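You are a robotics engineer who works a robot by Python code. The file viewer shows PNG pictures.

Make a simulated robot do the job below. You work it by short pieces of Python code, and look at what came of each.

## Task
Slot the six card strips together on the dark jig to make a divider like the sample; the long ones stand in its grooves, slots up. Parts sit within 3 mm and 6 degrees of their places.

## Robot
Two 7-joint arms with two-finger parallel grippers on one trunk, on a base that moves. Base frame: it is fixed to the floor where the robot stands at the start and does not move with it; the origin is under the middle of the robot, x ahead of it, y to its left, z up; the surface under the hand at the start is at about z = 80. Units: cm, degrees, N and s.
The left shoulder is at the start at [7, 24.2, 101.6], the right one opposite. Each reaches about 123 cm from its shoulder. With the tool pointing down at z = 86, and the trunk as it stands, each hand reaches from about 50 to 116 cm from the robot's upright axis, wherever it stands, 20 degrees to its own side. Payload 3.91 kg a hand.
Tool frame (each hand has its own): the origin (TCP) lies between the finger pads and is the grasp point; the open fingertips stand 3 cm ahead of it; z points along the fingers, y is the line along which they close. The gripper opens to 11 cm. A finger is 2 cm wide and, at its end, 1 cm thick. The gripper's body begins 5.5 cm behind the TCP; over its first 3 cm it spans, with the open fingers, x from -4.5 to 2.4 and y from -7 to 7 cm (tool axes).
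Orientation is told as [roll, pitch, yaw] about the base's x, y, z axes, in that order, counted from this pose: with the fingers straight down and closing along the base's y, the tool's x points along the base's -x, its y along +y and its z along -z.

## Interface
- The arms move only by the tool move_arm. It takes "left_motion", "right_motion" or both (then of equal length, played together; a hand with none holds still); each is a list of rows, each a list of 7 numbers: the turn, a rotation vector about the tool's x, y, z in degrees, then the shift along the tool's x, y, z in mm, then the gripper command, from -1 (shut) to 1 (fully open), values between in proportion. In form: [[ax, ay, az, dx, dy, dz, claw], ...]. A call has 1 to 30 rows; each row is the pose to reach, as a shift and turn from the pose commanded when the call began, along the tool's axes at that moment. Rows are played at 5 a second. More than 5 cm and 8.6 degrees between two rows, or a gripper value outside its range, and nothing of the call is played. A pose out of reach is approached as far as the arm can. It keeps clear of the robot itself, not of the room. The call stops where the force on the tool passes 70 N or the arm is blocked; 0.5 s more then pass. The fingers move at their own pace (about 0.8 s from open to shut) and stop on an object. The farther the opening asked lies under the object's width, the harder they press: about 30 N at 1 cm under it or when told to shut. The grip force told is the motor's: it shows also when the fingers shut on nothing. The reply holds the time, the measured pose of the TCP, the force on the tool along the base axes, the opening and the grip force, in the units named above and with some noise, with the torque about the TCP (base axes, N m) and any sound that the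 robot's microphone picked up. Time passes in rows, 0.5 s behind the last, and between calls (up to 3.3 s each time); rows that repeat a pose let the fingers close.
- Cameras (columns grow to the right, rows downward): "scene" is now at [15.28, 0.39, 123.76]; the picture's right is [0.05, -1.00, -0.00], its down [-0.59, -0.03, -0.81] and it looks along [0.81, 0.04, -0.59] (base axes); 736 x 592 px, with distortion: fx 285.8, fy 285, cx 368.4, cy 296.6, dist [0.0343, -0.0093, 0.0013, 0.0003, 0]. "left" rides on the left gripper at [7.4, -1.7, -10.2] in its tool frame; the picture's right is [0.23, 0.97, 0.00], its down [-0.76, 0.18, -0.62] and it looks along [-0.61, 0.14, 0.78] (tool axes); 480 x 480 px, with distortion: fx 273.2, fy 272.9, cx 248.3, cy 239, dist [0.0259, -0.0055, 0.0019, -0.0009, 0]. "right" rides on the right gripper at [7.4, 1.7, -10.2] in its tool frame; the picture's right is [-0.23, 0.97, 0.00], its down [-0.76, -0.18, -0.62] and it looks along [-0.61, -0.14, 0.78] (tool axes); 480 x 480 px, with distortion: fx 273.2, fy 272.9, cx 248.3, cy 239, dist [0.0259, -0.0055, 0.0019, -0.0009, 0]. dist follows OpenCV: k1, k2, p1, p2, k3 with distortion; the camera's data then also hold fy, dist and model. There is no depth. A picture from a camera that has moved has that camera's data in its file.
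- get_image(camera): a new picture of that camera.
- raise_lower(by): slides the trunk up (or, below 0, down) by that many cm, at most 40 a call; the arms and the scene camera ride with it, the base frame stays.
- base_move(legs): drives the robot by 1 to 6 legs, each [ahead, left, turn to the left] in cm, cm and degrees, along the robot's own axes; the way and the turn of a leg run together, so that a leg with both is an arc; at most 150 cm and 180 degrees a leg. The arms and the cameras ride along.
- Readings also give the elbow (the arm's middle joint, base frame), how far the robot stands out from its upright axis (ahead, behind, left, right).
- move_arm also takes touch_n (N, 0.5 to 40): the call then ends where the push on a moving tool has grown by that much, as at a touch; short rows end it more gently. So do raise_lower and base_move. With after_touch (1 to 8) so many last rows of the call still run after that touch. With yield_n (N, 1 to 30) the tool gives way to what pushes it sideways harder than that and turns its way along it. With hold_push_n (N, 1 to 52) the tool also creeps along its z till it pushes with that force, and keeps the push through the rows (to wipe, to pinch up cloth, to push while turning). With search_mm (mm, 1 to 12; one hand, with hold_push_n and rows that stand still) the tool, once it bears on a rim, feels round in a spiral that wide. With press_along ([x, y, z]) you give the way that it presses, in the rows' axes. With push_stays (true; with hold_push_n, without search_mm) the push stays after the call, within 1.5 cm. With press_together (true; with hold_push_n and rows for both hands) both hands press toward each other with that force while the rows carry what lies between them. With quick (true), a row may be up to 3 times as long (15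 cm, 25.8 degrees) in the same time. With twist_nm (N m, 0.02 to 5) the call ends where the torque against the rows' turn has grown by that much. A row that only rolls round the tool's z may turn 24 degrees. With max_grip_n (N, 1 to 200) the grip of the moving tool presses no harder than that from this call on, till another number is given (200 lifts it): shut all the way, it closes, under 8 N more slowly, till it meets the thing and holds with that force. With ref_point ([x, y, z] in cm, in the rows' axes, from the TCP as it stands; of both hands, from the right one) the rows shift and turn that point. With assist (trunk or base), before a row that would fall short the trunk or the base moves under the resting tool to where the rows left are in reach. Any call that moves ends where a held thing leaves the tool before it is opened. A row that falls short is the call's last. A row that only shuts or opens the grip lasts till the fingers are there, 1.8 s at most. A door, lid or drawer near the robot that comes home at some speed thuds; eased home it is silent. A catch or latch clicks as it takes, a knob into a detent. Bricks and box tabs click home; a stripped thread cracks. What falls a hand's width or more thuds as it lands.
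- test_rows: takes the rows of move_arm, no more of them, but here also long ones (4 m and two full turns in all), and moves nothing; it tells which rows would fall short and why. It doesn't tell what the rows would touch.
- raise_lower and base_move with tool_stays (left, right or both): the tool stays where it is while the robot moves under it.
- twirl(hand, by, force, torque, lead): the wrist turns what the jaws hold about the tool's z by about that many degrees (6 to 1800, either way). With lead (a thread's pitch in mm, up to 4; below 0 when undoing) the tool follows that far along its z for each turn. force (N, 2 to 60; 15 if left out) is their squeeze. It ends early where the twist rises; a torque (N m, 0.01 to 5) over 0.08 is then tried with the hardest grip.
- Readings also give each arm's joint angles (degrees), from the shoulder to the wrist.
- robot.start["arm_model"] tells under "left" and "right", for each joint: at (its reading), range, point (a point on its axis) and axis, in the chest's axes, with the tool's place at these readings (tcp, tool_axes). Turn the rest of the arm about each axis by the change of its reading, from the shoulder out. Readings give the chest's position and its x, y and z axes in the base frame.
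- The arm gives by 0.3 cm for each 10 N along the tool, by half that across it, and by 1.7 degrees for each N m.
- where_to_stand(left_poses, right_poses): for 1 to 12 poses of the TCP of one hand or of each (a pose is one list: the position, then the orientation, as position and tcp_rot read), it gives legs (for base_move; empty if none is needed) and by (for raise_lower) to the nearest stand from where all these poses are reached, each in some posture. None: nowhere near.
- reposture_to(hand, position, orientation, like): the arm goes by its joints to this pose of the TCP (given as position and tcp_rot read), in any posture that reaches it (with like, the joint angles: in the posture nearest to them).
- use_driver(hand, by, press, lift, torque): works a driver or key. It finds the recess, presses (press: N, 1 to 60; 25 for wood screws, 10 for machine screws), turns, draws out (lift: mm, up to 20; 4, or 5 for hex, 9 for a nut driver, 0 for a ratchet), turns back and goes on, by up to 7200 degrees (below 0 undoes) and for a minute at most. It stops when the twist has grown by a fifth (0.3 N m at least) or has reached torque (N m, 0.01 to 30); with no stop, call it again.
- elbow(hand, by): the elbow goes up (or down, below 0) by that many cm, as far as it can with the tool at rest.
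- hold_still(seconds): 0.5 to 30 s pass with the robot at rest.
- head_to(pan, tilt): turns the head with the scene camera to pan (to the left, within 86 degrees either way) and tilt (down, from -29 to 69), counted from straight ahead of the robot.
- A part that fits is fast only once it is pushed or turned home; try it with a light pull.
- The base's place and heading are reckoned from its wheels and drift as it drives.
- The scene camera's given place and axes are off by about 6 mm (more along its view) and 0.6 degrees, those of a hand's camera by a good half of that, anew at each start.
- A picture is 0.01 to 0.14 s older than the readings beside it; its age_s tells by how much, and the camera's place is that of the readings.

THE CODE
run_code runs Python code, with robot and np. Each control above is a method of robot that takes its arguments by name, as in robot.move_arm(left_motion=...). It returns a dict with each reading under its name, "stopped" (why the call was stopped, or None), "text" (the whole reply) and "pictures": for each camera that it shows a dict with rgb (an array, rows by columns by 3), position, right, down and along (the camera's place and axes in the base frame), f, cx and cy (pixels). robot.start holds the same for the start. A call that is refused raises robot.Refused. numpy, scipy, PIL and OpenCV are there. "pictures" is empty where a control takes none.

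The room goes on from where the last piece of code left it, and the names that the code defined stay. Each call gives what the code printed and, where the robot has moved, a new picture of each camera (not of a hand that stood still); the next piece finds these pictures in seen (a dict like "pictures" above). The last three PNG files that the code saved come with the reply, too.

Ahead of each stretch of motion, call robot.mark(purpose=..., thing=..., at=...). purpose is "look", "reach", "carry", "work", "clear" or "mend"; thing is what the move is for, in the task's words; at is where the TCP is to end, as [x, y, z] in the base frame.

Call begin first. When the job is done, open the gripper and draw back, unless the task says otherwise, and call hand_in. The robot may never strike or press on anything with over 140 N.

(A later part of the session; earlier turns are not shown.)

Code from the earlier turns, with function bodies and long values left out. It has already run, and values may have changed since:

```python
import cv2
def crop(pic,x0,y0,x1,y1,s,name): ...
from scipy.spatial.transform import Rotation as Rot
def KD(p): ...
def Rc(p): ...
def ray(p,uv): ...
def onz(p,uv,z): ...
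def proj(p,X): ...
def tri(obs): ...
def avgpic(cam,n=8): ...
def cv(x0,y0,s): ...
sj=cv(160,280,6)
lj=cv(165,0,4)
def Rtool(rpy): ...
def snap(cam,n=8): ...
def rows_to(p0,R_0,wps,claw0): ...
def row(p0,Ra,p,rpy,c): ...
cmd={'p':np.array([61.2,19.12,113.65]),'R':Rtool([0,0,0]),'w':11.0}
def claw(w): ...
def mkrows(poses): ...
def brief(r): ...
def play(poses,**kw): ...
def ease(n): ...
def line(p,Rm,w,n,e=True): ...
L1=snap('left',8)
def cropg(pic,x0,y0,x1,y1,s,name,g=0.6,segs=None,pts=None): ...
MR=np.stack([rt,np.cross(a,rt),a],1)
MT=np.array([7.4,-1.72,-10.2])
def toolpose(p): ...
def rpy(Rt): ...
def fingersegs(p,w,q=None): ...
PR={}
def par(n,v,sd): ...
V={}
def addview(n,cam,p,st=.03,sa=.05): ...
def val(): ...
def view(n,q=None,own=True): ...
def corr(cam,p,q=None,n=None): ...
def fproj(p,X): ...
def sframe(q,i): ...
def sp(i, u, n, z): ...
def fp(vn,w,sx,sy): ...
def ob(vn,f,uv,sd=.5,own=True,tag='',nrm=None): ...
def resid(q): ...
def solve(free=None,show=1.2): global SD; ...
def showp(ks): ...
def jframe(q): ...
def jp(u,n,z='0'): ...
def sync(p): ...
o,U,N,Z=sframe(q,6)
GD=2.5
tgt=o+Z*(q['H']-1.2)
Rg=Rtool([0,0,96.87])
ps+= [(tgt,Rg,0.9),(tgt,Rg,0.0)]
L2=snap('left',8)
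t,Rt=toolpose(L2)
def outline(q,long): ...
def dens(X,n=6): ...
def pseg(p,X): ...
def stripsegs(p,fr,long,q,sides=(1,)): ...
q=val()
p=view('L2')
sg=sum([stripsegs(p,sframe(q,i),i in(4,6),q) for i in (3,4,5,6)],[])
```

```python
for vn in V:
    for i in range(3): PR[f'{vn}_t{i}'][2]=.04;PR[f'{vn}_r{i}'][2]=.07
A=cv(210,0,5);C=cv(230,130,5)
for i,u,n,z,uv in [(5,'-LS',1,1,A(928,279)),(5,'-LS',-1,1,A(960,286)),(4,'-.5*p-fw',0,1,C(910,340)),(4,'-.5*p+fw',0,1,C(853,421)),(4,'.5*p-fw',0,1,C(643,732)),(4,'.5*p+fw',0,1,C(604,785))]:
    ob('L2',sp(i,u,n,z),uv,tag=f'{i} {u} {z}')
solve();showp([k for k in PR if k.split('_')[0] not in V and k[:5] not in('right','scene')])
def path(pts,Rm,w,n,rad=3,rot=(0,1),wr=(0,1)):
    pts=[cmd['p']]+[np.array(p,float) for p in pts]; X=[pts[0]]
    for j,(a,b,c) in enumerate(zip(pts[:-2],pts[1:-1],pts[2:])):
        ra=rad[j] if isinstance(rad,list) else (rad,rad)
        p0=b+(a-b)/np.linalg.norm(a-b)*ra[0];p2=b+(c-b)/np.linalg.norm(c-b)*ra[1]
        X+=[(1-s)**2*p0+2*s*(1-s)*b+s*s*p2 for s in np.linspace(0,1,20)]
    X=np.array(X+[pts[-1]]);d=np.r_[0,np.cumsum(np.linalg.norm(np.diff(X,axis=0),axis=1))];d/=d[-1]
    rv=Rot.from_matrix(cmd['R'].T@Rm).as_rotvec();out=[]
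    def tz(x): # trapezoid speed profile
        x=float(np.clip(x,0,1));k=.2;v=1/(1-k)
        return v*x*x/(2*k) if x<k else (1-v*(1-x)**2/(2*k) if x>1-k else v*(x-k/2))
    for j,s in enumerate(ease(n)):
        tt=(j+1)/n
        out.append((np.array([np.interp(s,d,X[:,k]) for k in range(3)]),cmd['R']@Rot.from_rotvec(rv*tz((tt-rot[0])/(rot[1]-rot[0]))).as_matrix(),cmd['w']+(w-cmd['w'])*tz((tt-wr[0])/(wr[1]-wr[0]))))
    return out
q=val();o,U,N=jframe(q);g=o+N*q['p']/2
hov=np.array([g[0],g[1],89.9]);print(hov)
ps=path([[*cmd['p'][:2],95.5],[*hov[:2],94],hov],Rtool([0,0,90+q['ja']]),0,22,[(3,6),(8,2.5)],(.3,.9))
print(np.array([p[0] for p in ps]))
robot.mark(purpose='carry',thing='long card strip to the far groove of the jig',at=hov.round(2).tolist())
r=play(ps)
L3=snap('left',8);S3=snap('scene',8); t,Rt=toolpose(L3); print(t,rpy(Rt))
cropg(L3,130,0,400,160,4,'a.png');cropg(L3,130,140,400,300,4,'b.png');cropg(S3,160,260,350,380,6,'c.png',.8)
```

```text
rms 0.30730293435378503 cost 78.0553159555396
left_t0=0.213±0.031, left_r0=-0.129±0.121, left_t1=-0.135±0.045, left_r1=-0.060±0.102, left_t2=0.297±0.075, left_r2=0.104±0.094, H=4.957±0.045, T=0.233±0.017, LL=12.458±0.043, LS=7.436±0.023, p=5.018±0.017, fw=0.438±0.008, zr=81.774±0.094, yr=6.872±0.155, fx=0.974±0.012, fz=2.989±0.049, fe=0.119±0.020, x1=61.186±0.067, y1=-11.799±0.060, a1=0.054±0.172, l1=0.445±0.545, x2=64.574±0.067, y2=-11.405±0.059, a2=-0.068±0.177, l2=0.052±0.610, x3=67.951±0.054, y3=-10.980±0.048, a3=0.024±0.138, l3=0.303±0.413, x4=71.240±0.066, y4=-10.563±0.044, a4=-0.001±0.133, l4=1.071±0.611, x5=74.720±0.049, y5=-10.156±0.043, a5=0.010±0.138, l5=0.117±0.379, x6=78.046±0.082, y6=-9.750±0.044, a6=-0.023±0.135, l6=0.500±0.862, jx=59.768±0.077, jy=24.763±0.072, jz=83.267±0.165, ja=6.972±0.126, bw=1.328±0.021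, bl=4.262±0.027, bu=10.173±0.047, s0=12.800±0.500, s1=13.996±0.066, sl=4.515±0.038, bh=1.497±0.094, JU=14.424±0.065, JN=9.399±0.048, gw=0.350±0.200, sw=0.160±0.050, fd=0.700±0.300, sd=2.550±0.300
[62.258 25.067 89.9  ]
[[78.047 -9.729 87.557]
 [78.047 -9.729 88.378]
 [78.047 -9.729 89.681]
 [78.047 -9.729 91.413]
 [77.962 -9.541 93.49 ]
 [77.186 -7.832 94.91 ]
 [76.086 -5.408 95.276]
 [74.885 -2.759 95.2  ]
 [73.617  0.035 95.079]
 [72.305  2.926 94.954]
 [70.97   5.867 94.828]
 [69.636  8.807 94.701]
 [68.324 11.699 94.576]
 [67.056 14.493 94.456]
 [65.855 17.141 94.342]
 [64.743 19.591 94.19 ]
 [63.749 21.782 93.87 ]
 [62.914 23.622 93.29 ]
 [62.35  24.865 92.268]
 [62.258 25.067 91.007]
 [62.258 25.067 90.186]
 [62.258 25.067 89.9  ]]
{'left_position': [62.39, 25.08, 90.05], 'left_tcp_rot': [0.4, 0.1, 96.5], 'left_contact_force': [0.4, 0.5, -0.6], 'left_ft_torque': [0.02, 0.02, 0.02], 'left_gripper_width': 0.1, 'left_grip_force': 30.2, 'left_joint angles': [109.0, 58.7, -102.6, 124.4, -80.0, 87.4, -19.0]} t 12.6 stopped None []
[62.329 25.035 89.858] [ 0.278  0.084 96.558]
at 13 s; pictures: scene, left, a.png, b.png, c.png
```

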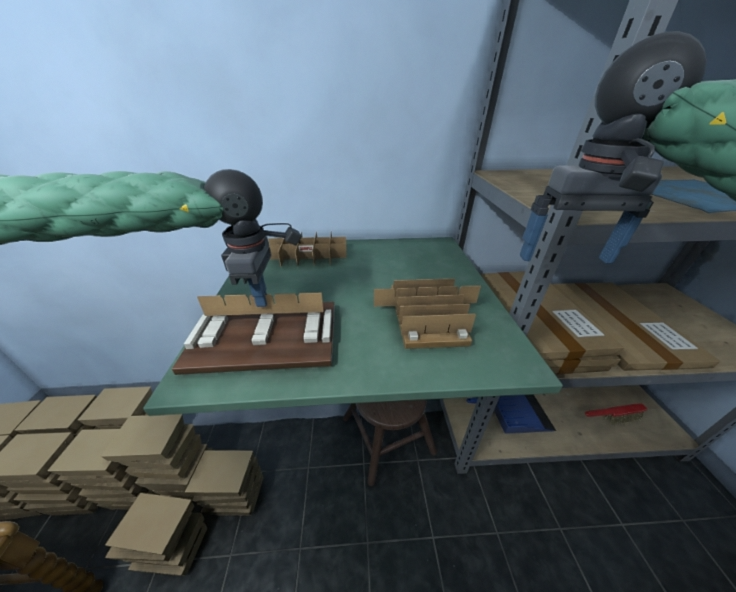

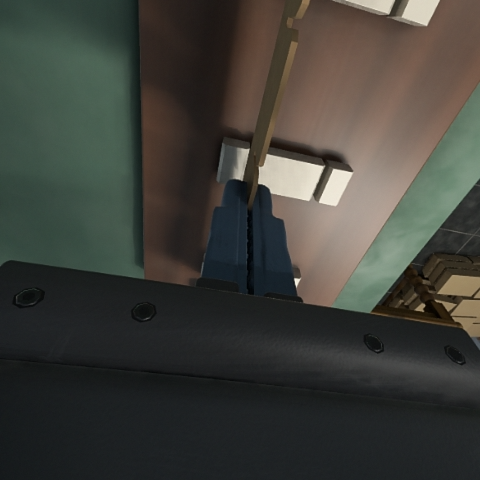

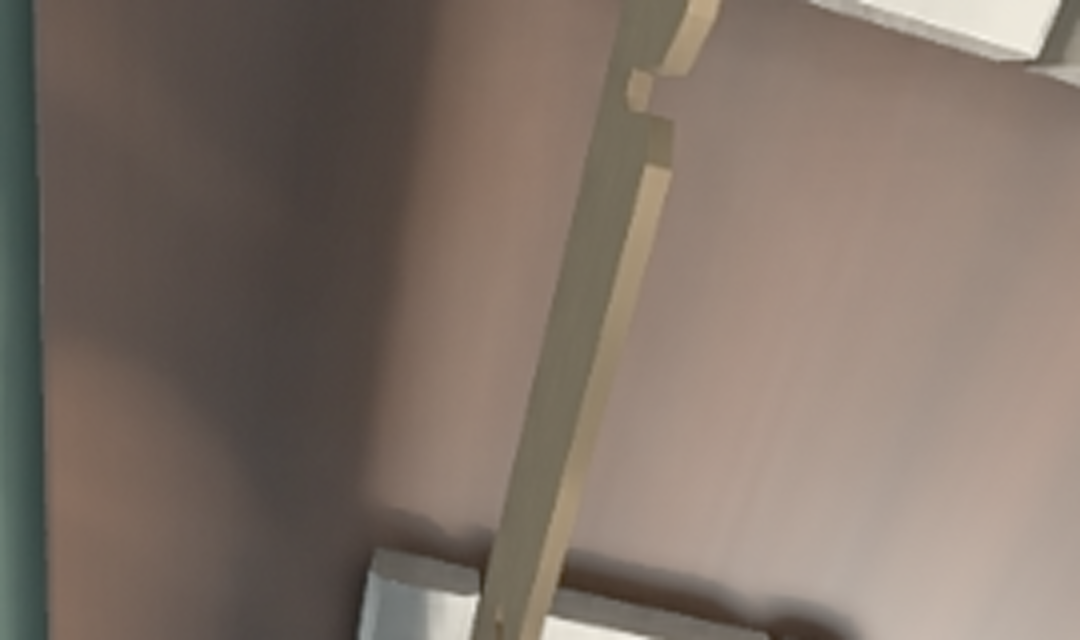

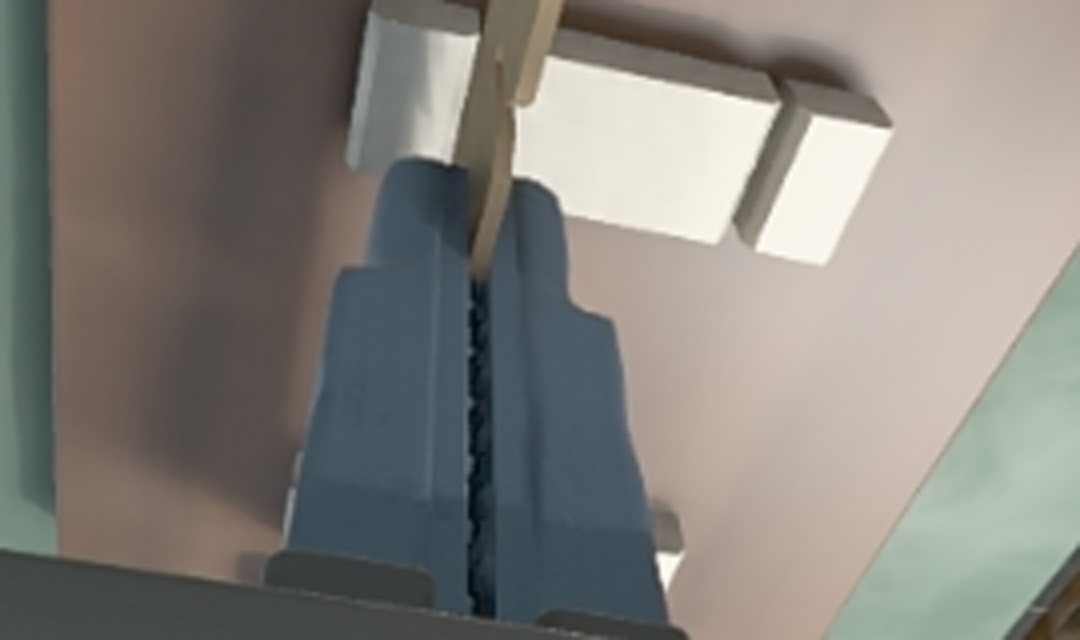

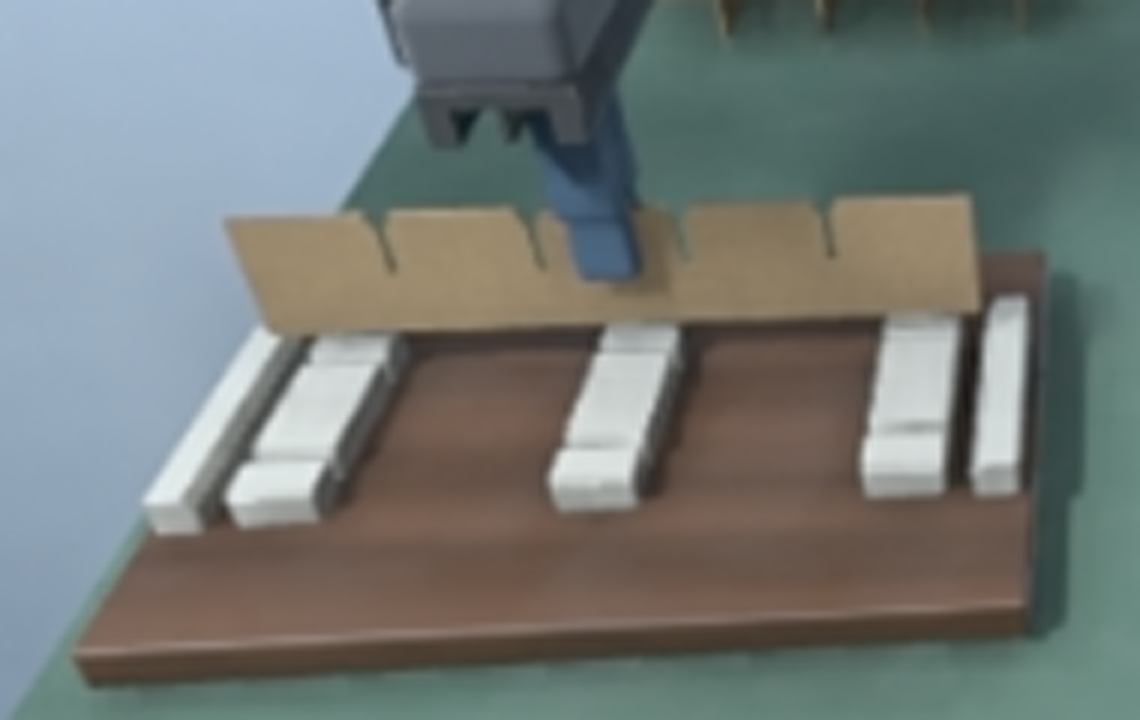

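```python
cropg(L3,210,125,360,215,8,'a.png',.9);cropg(L3,275,0,445,60,7,'b.png',.9);cropg(L3,130,0,480,320,3,'c.png',.7)
```

```text
at 13 s; pictures: a.png, b.png, c.png
```

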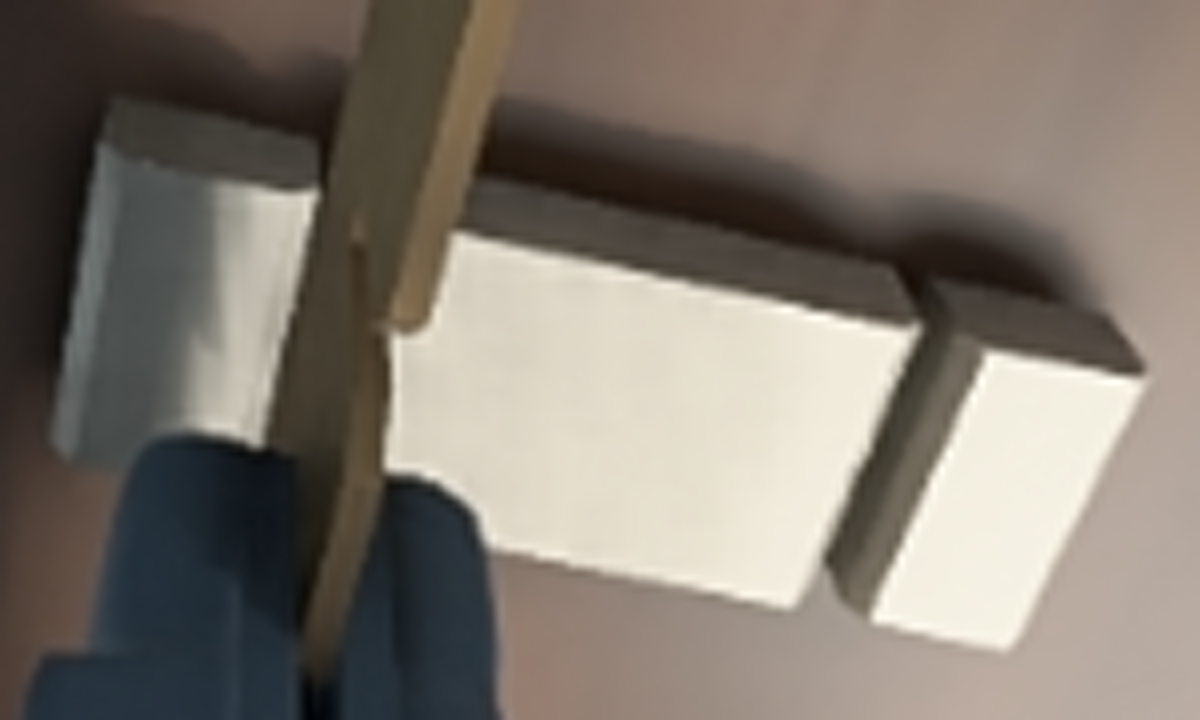

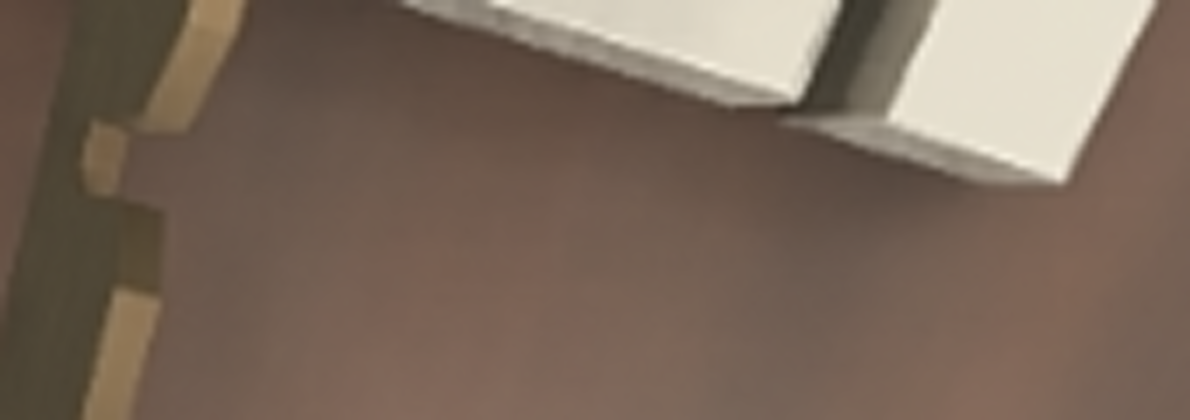

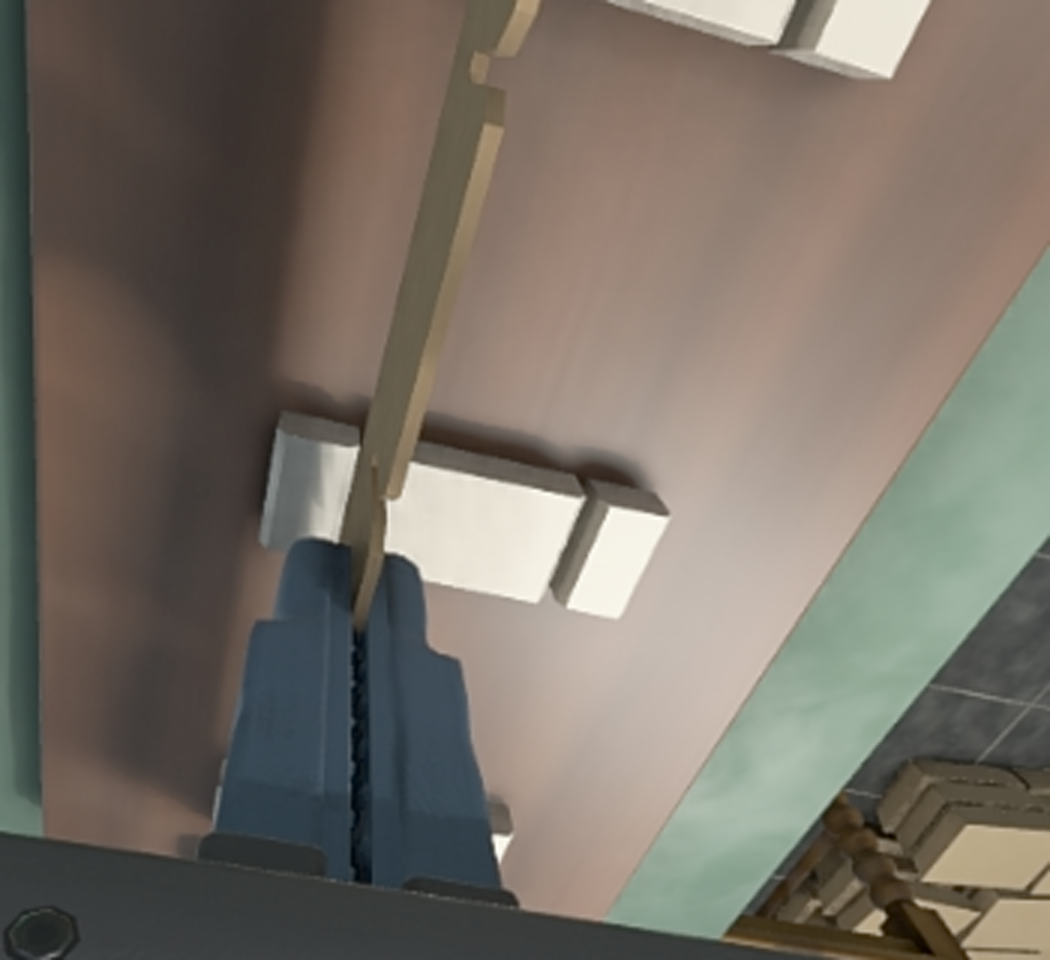

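```python
addview('L3','left',L3,.05,.07);addview('S3','scene',S3,.05,.07)
par('g0',.15,.1);par('cz',.25,.15)
def obl(vn,f1,f2,uv,sd=.5,own=True,tag=''):
    K,D=KD(V[vn][1]);n=cv2.undistortPoints(np.array(uv,float).reshape(1,1,2),K,D).ravel()
    ob(vn,lambda q:(f1(q),f2(q)),uv,sd,own,tag,np.array([n[0],n[1],1]))
def tool_own(vn,q):
    p=V[vn][1];Rm=p['_R'] if '_R' in p else Rc(p)
    R2=Rm@cv2.Rodrigues(np.radians([q[f'{vn}_r{i}'] for i in range(3)]))[0];t=p['position']+Rm@[q[f'{vn}_t{i}'] for i in range(3)]
    Rt=R2@MR.T;return t-Rt@MT,Rt
def addheld(h):
    par(h+'u',0,.1);par(h+'n',0,.02);par(h+'z',5.5,.12);par(h+'p',0,.4);par(h+'a',0,.15);par(h+'l',0,.2)
def hlocal(q,h):
    Rm=Rot.from_rotvec([q[h+'l'],q[h+'p'],q[h+'a']],degrees=True).as_matrix()
    o=np.array([-q[h+'u'],-q[h+'n'],1.75])+Rm@[0,0,q[h+'z']-1.75]
    return o,-Rm[:,0],-Rm[:,1],-Rm[:,2]
def hframe(q,h,vn,own=True):
    t,Rt=tool_own(vn,q) if own else toolpose(V[vn][1]);o,U,N,Z=hlocal(q,h)
    return t+Rt@o,Rt@U,Rt@N,Rt@Z
def hp(h,vn,u,n,z):
    c=compile(f'({u},{n}*T/2,{z})','','eval')
    def f(q):
        k=('_h',h,vn)
        if k not in q: q[k]=hframe(q,h,vn)
        o,U,N,Z=q[k];a,b,z_=eval(c,{},q);return o+U*a+N*b+Z*z_
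    return f
A=cv(210,125,8);B=cv(275,0,7);C=cv(130,0,3)
for u,n,z,uv in [('-bw','-p/2-gw','0',A(984,349)),('bw','-p/2-gw','0',A(868,620)),('-bw','-bl','-cz',A(1147,378)),('bw','-bl','-cz',A(1008,651)),('-bw','-p/2+g0','-cz',A(921,326)),('bw','-p/2+g0','-cz',A(795,608)),
 ('-bw','bl','-cz',A(97,143)),('bw','bl','-cz',A(50,443)),('bw','bl-gw+g0','0',A(70,461)),('-bw','bl','-bh',A(113,95)),('-bw','p/2+g0','-bh',A(320,141)),('-bw','p/2+g0','-cz',A(319,189)),('-bw','-p/2+g0','-bh',A(893,265)),('-bw','-p/2-g0','-bh',A(928,277)),('-bw','-bl','-bh',A(1103,312)),
 ('-bu+bw','-p/2-gw','0',B(886,120)),('-bu+bw','-bl','-cz',B(1063,183)),('-bu+bw','-p/2+g0','-cz',B(795,103)),('-bu+bw','-p/2+g0','-bh',B(735,107)),('-bu+bw','-p/2-g0','-bh',B(778,121)),('-bu+bw','-bl','-bh',B(975,185))]:
    ob('L3',jp(u,n,z),uv,.6,tag=f'jig {u} {n} {z}')
for n,uv in [('JN',C(27,10)),('JN',C(42,780)),('-JN',C(1048,243)),('-JN',C(607,918))]:
    obl('L3',jp('-JU',n,'-bh'),jp('JU',n,'-bh'),uv,.6,tag='board '+n)
addheld('h6')
for u,n,z,uv in [('-1.5*p+fw',1,'H',B(113,288)),('-1.5*p+fw',-1,'H',B(162,296)),('-1.5*p-fw',1,'H',B(190,22)),('-1.5*p-fw',-1,'H',B(238,38)),('-1.5*p-sw',-1,'H-fd',B(188,130)),('-1.5*p+sw',-1,'H-fd',B(166,213)),('-1.5*p-sw',1,'H-sd',B(92,120)),('-.5*p-fw',0,'H',A(412,325))]:
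    ob('L3',hp('h6','L3',u,n,z),uv,.6,tag=f'held {u} {n} {z}')
for uv in [B(72,10),B(5,290),A(368,10),A(268,440)]: obl('L3',hp('h6','L3','-LL',1,'0'),hp('h6','L3','LL',1,'0'),uv,tag='held bottom')
D_=cv(160,260,6)
for u,n,z,uv in [('LL',0,'H',(224,217)),('-LL',0,'H',(971,195)),('-LL',-1,'0',(981,311)),('LL',-1,'0',(272,336)),('1.5*p',0,'H-sd',(394,273)),('.5*p',0,'H-sd',(543,268)),('-.5*p',0,'H-sd',(688,262)),('-1.5*p',0,'H-sd',(832,257))]:
    ob('S3',hp('h6','L3',u,n,z),D_(*uv),.5,tag=f'held {u} {z}')
for u,n,z,uv in [('JU','-JN','-bh',(73,655)),('-JU','JN','-bh',(1046,252)),('-JU','-JN','-bh',(1028,604)),('-s1','sl','0',(1029,297))]:
    ob('S3',jp(u,n,z),D_(*uv),.6,tag=f'jig {u} {n}')
solve();showp([k for k in PR if k.split('_')[0] not in ('L0','L1','L2','S0','R0','right','scene')])
def rel(h,vn):
    q=val();o,U,N,Z=hframe(q,h,vn);jo,JU,JN=jframe(q);M=np.stack([JU,JN,[0,0,1]])
    print('held bottom centre in jig u,n,z',M@(o-jo),'U',np.degrees(M@U),'Z',np.degrees(M@Z))
rel('h6','L3')
```

```text
rms 0.3635202985741769 cost 141.9143381934039
left_t0=0.190±0.026, left_r0=-0.015±0.096, left_t1=-0.112±0.039, left_r1=0.016±0.086, left_t2=0.340±0.063, left_r2=0.046±0.074, H=4.965±0.040, T=0.226±0.011, LL=12.442±0.035, LS=7.419±0.019, p=5.004±0.013, fw=0.441±0.005, zr=81.760±0.077, yr=6.920±0.143, fx=0.971±0.011, fz=2.991±0.047, fe=0.110±0.018, x1=61.193±0.062, y1=-11.819±0.053, a1=0.041±0.172, l1=0.551±0.541, x2=64.582±0.062, y2=-11.422±0.053, a2=-0.071±0.177, l2=0.151±0.607, x3=67.956±0.048, y3=-10.994±0.043, a3=0.015±0.138, l3=0.374±0.403, x4=71.243±0.063, y4=-10.571±0.040, a4=-0.010±0.133, l4=1.112±0.606, x5=74.718±0.046, y5=-10.159±0.040, a5=0.018±0.138, l5=0.128±0.373, x6=78.039±0.082, y6=-9.750±0.041, a6=0.002±0.134, l6=0.476±0.860, jx=59.748±0.044, jy=24.717±0.048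, jz=83.239±0.092, ja=6.958±0.093, bw=1.306±0.010, bl=4.293±0.016, bu=10.191±0.030, s0=12.800±0.500, s1=14.001±0.046, sl=4.517±0.034, bh=1.388±0.048, JU=14.394±0.045, JN=9.387±0.030, gw=0.350±0.025, sw=0.147±0.009, fd=0.645±0.104, sd=2.421±0.076, L3_t0=-0.029±0.041, L3_r0=0.026±0.064, L3_t1=0.007±0.040, L3_r1=0.011±0.064, L3_t2=0.028±0.044, L3_r2=-0.064±0.062, S3_t0=-0.009±0.047, S3_r0=-0.019±0.059, S3_t1=0.009±0.047, S3_r1=-0.016±0.057, S3_t2=0.003±0.049, S3_r2=0.004±0.066, g0=0.169±0.013, cz=0.187±0.047, h6u=-0.050±0.031, h6n=-0.008±0.014, h6z=5.484±0.073, h6p=-0.203±0.210, h6a=-0.018±0.108, h6l=0.073±0.144
held bottom centre in jig u,n,z [-0.02   2.596  1.113] U [57.295  0.326  0.101] Z [-0.102  0.168 57.295]
at 13 s; pictures: none, as the robot has not moved
```

```python
def toolfor(h,o,U,N):
    q=val();lo,lU,lN,lZ=hlocal(q,h);Rt=np.stack([U,N,[0,0,1]],1)@np.stack([lU,lN,lZ],1).T
    return o-Rt@lo,Rt
q=val();jo,JU,JN=jframe(q)
cmd['p'],cmd['R']=tool_own('L3',q)
pe,Re=toolfor('h6',jo+JN*q['p']/2-[0,0,1.58],JU,JN);print(cmd['p'],pe,rpy(Re))
def lower(pe,Re,n,k):
    rv=Rot.from_matrix(cmd['R'].T@Re).as_rotvec();out=[]
    for j,s in enumerate(ease(n)):
        a=min(1,(j+1)/k);p=cmd['p']+(pe-cmd['p'])*[a,a,s];out.append((p,cmd['R']@Rot.from_rotvec(rv*a).as_matrix(),cmd['w']))
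    return out
robot.mark(purpose='carry',thing='long card strip into the far groove of the jig',at=pe.round(2).tolist())
r=play(lower(pe,Re,10,3),touch_n=7)
L4=snap('left',8);S4=snap('scene',8); t,Rt=toolpose(L4); print(t,rpy(Rt))
cropg(L4,130,0,480,320,3,'a.png',.7);cropg(S4,160,260,350,380,6,'c.png',.8)
```

```text
[62.348 25.061 89.837] [62.235 25.078 87.144] [ 0.073  0.203 96.94 ]
{'left_position': [62.26, 25.0, 87.58], 'left_tcp_rot': [-0.3, 0.1, 96.9], 'left_contact_force': [-0.6, -0.6, 3.6], 'left_ft_torque': [0.08, -0.01, -0.01], 'left_gripper_width': 0.1, 'left_grip_force': 30.3, 'left_joint angles': [108.0, 58.8, -104.3, 125.1, -82.3, 85.3, -18.1]} t 14.8 stopped None []
[62.22  25.131 87.528] [-0.161  0.134 97.098]
at 15 s; pictures: scene, left, a.png, c.png
```

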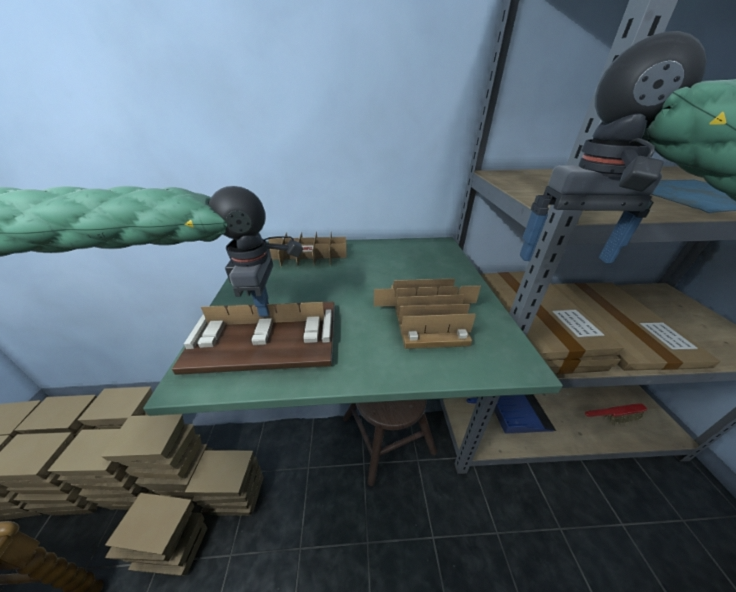

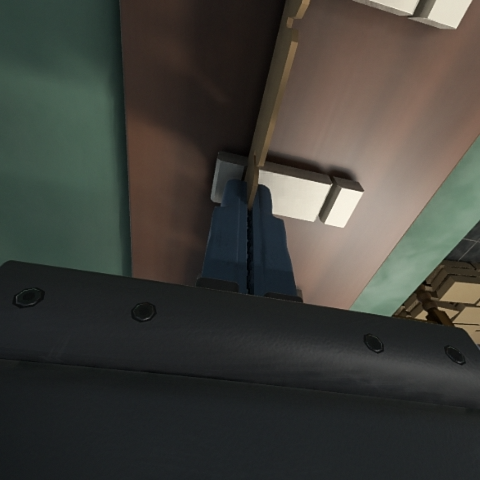

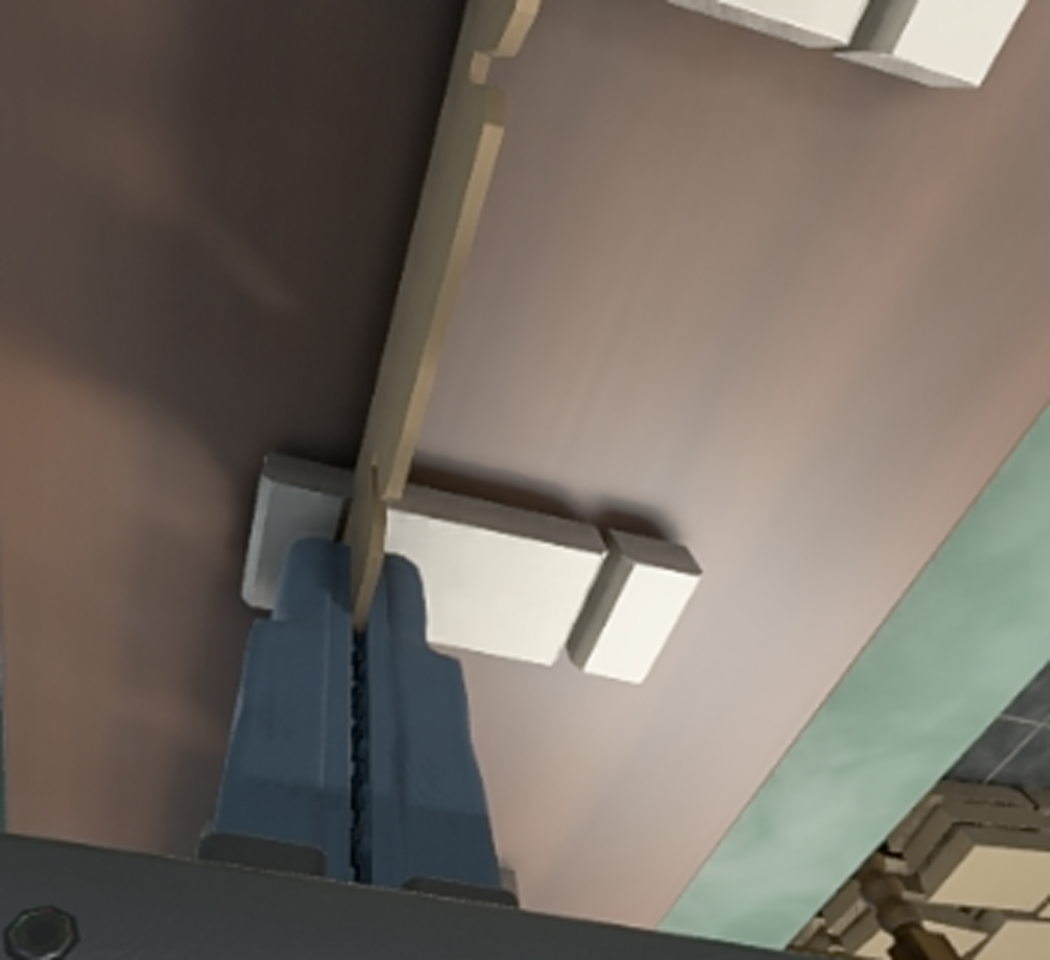

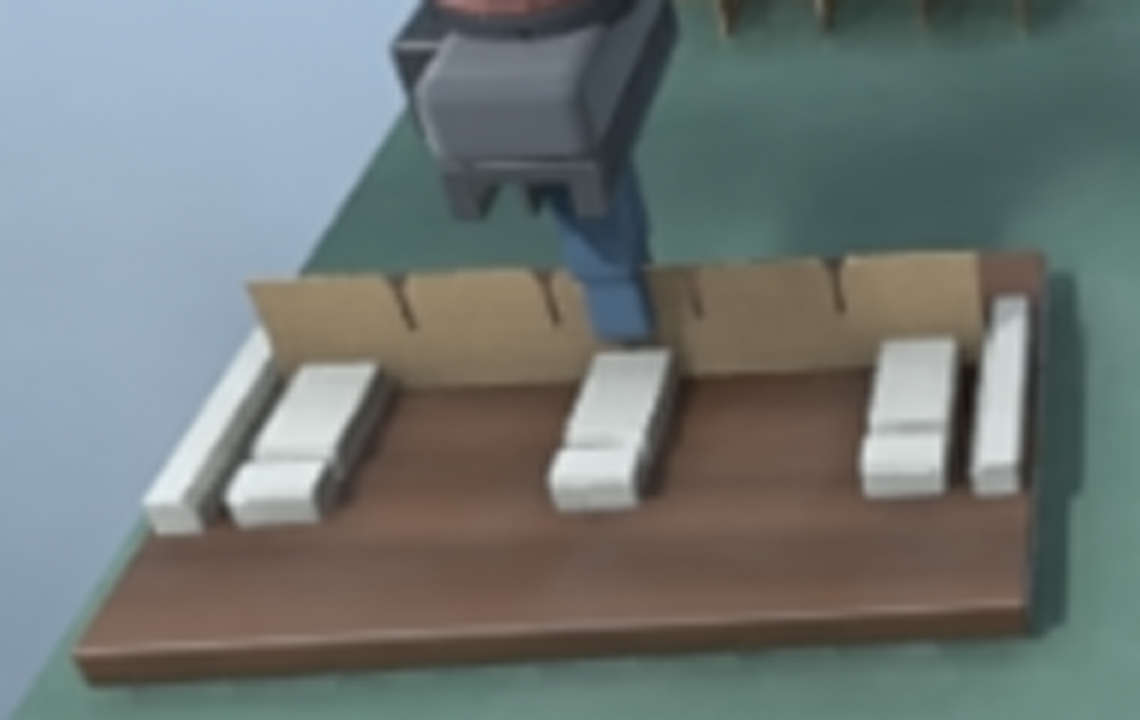

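```python
addview('L4','left',L4,.07,.1);addview('S4','scene',S4,.05,.07)
for vn in ('L0','L1','L2','L3'):
    for i in range(3): PR[f'{vn}_t{i}'][2]=.06;PR[f'{vn}_r{i}'][2]=.08
for u,n,z,uv in [('-bw','-p/2-gw','0',(634,564)),('bw','-p/2-gw','0',(581,672)),('-bw','-bl','-cz',(701,575)),('bw','-bl','-cz',(640,684)),('-bw','-p/2+g0','-cz',(607,554)),('bw','-p/2+g0','-cz',(552,666)),('-bw','bl','-bh',(267,452)),('bw','bl','-cz',(241,598)),('-bw','-bl','-bh',(684,546)),
 ('-bu+bw','-p/2-gw','0',(891,54)),('-bu+bw','-bl','-cz',(979,86)),('-bu+bw','-p/2+g0','-cz',(847,44)),('-bu+bw','-p/2-g0','-bh',(834,54)),('-bu+bw','-bl','-bh',(931,87))]:
    ob('L4',jp(u,n,z),C(*uv),.7,tag=f'jig {u} {n} {z}')
for u,n,z,uv in [('LL',0,'H',(246,283)),('-LL',0,'H',(977,252)),('1.5*p',0,'H-sd',(413,332)),('.5*p',0,'H-sd',(557,327)),('-.5*p',0,'H-sd',(700,320)),('-1.5*p',0,'H-sd',(841,315))]:
    ob('S4',hp('h6','L4',u,n,z),D_(*uv),.5,tag=f'held {u} {z}')
for u,n,z,uv in [('JU','-JN','-bh',(73,655)),('-JU','JN','-bh',(1046,252)),('-JU','-JN','-bh',(1028,604)),('-s1','sl','0',(1029,297))]:
    ob('S4',jp(u,n,z),D_(*uv),.6,tag=f'jig {u} {n}')
solve();showp(['jx','jy','jz','ja','bh','zr','H','h6z','h6u','h6p']);rel('h6','L3');rel('h6','L4')
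q=val();p=view('S4');jo,JU,JN=jframe(q)
sg=stripsegs(p,(jo+JN*2.5-[0,0,q['bh']],JU,JN,np.array([0,0,1.])),True,q,(-1,))
cropg(S4,190,290,340,345,8,'a.png',.8,sg)
```

```text
rms 0.3677273126065849 cost 165.88827019069285
L3 jig -bw p/2+g0 -bh [-1.203 -0.474]
jx=59.768±0.043, jy=24.743±0.050, jz=83.291±0.087, ja=6.881±0.094, bh=1.369±0.039, zr=81.761±0.082, H=4.970±0.040, h6z=5.462±0.073, h6u=-0.055±0.031, h6p=-0.252±0.190
held bottom centre in jig u,n,z [-0.021  2.597  1.146] U [57.295  0.279  0.153] Z [-0.154  0.193 57.295]
held bottom centre in jig u,n,z [-0.024  2.452 -1.358] U [57.295 -0.304  0.075] Z [-0.076 -0.249 57.295]
at 15 s; pictures: a.png
```

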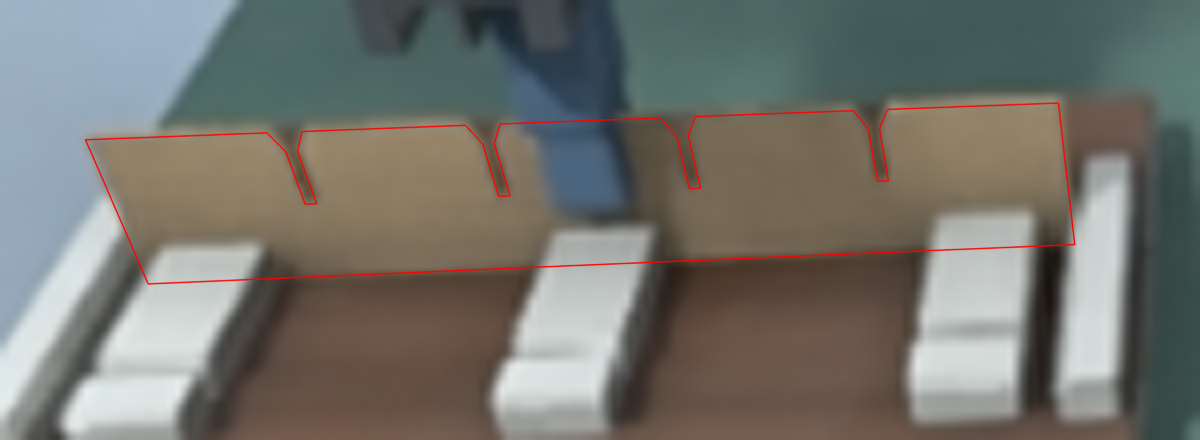

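```python
cmd['p']=np.array([62.26,25.08,87.28]);cmd['R']=Rtool([0,.15,97.05])
def rackgrip(i):
    q=val();o,U,N,Z=sframe(q,i);t=o+Z*(q['H']-1.2)*.5;t[2]=87.28;return t,Rtool([0,0,90+q['yr']])
def release(up=91.5):
    p0=cmd['p'].copy();Rm=cmd['R']
    robot.mark(purpose='clear',thing='card strip on the jig',at=[round(p0[0],2),round(p0[1],2),up])
    ps=[(p0,Rm,1.6)]+[(p0+[0,0,(up-p0[2])*s],Rm,1.6+.4*s) for s in ease(5)]
    return play(ps)
r=release()
L5=snap('left',6);S5=snap('scene',6)
tg,Rg=rackgrip(4);print(tg)
ps=path([[*cmd['p'][:2],93.5],[*tg[:2],94.5],tg],Rg,2.0,21,[(2,5),(8,2.5)],(.1,.7))
print(np.array([p[0] for p in ps])[-8:])
robot.mark(purpose='reach',thing='second long card strip',at=tg.round(2).tolist())
r=play(ps+[(tg,Rg,0.9),(tg,Rg,0.0)])
L6=snap('left',8); t,Rt=toolpose(L6); print(t,rpy(Rt))
cropg(L5,130,0,480,320,3,'a.png',.7);cropg(L6,130,0,480,320,3,'b.png',.55)
```

```text
{'left_position': [62.16, 25.04, 91.6], 'left_tcp_rot': [0.0, 0.0, 97.1], 'left_contact_force': [0.1, 0.5, -0.4], 'left_ft_torque': [0.02, 0.0, 0.0], 'left_gripper_width': 1.99, 'left_grip_force': 0.0, 'left_joint angles': [110.0, 58.7, -101.9, 124.4, -78.9, 88.3, -18.5]} t 17.4 stopped None []
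[ 71.275 -10.562  87.28 ]
[[ 69.908  -5.159  94.279]
 [ 70.553  -7.71   94.03 ]
 [ 71.102  -9.88   93.239]
 [ 71.275 -10.562  91.401]
 [ 71.275 -10.562  89.682]
 [ 71.275 -10.562  88.385]
 [ 71.275 -10.562  87.566]
 [ 71.275 -10.562  87.28 ]]
{'left_position': [71.27, -10.6, 87.4], 'left_tcp_rot': [0.3, -0.1, 97.0], 'left_contact_force': [-0.6, 0.3, -0.2], 'left_mean force': [-0.14, 0.09, -0.06], 'left_ft_torque': [0.02, 0.02, -0.03], 'left_gripper_width': 0.08, 'left_grip_force': 30.0, 'left_joint angles': [104.4, 18.3, -101.3, 100.4, -77.9, 81.0, -3.1]} t 23.4 stopped None [('left_mean force', [-0.14, 0.09, -0.06]), ('right_mean force', [-0.02, 0.17, -0.12])]
[ 71.281 -10.555  87.303] [ 0.168  0.014 97.087]
at 23 s; pictures: scene, left, a.png, b.png
```

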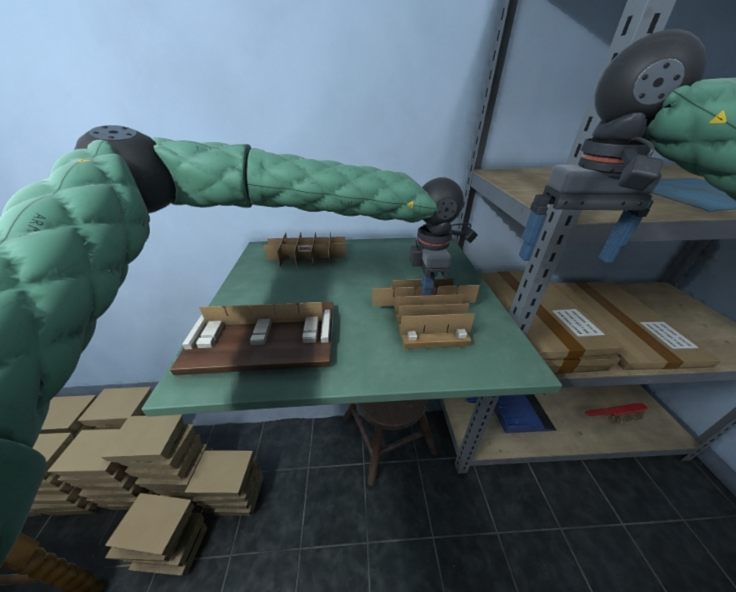

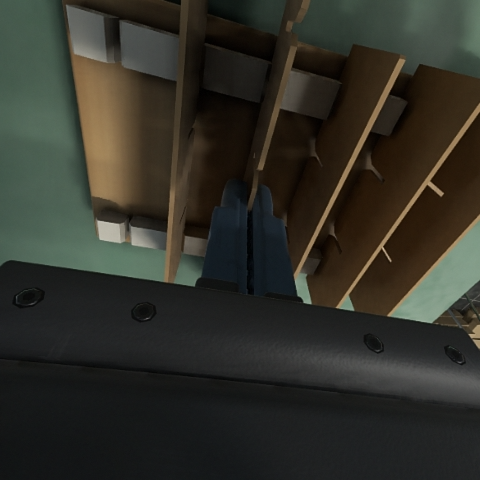

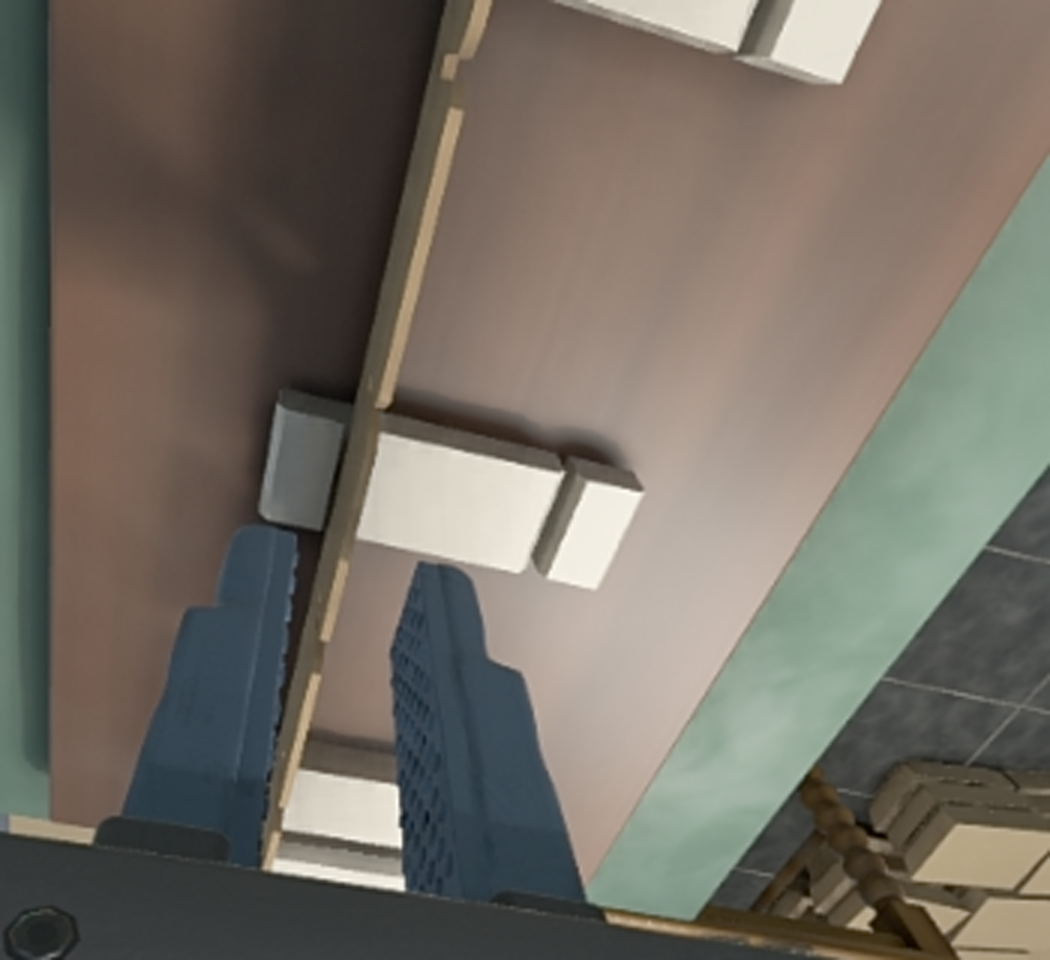

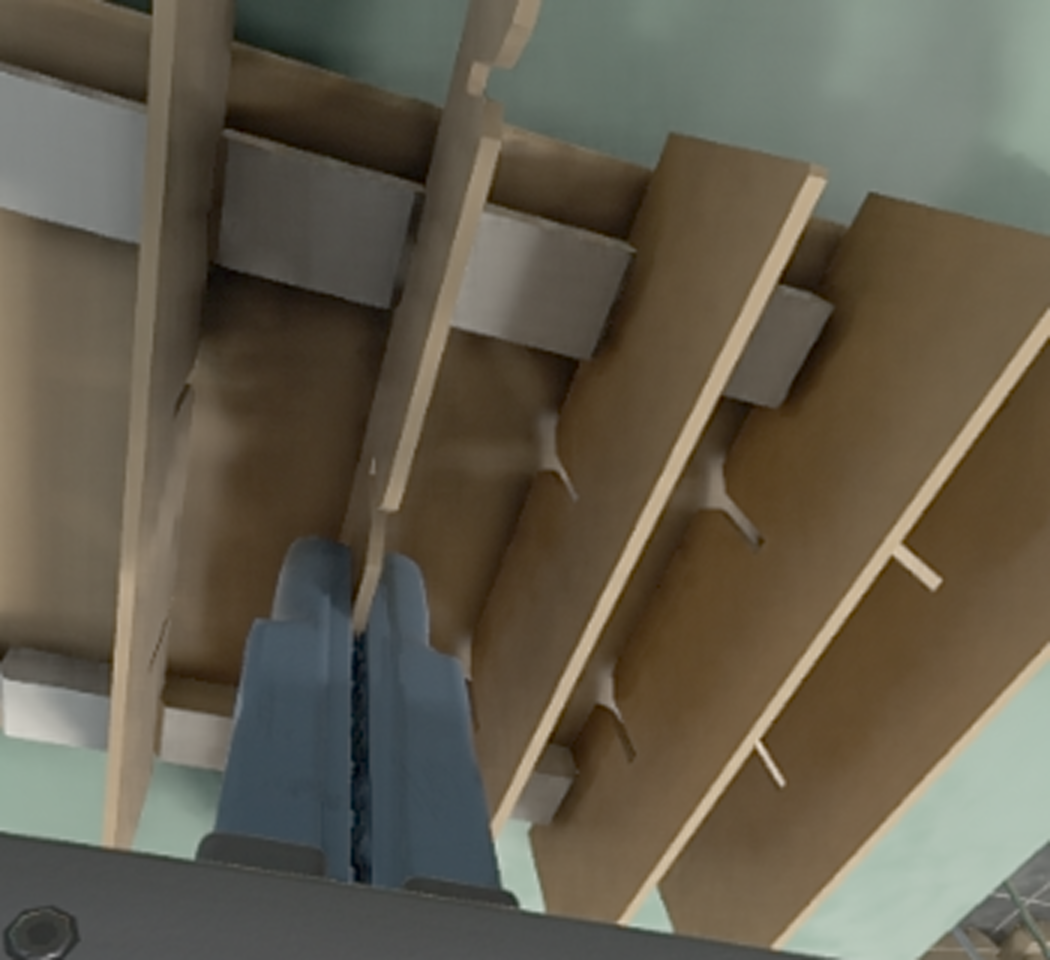

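```python
cropg(L6,210,125,360,215,8,'a.png',.5);cropg(L6,275,0,445,80,7,'b.png',.55)
```

```text
at 23 s; pictures: a.png, b.png
```

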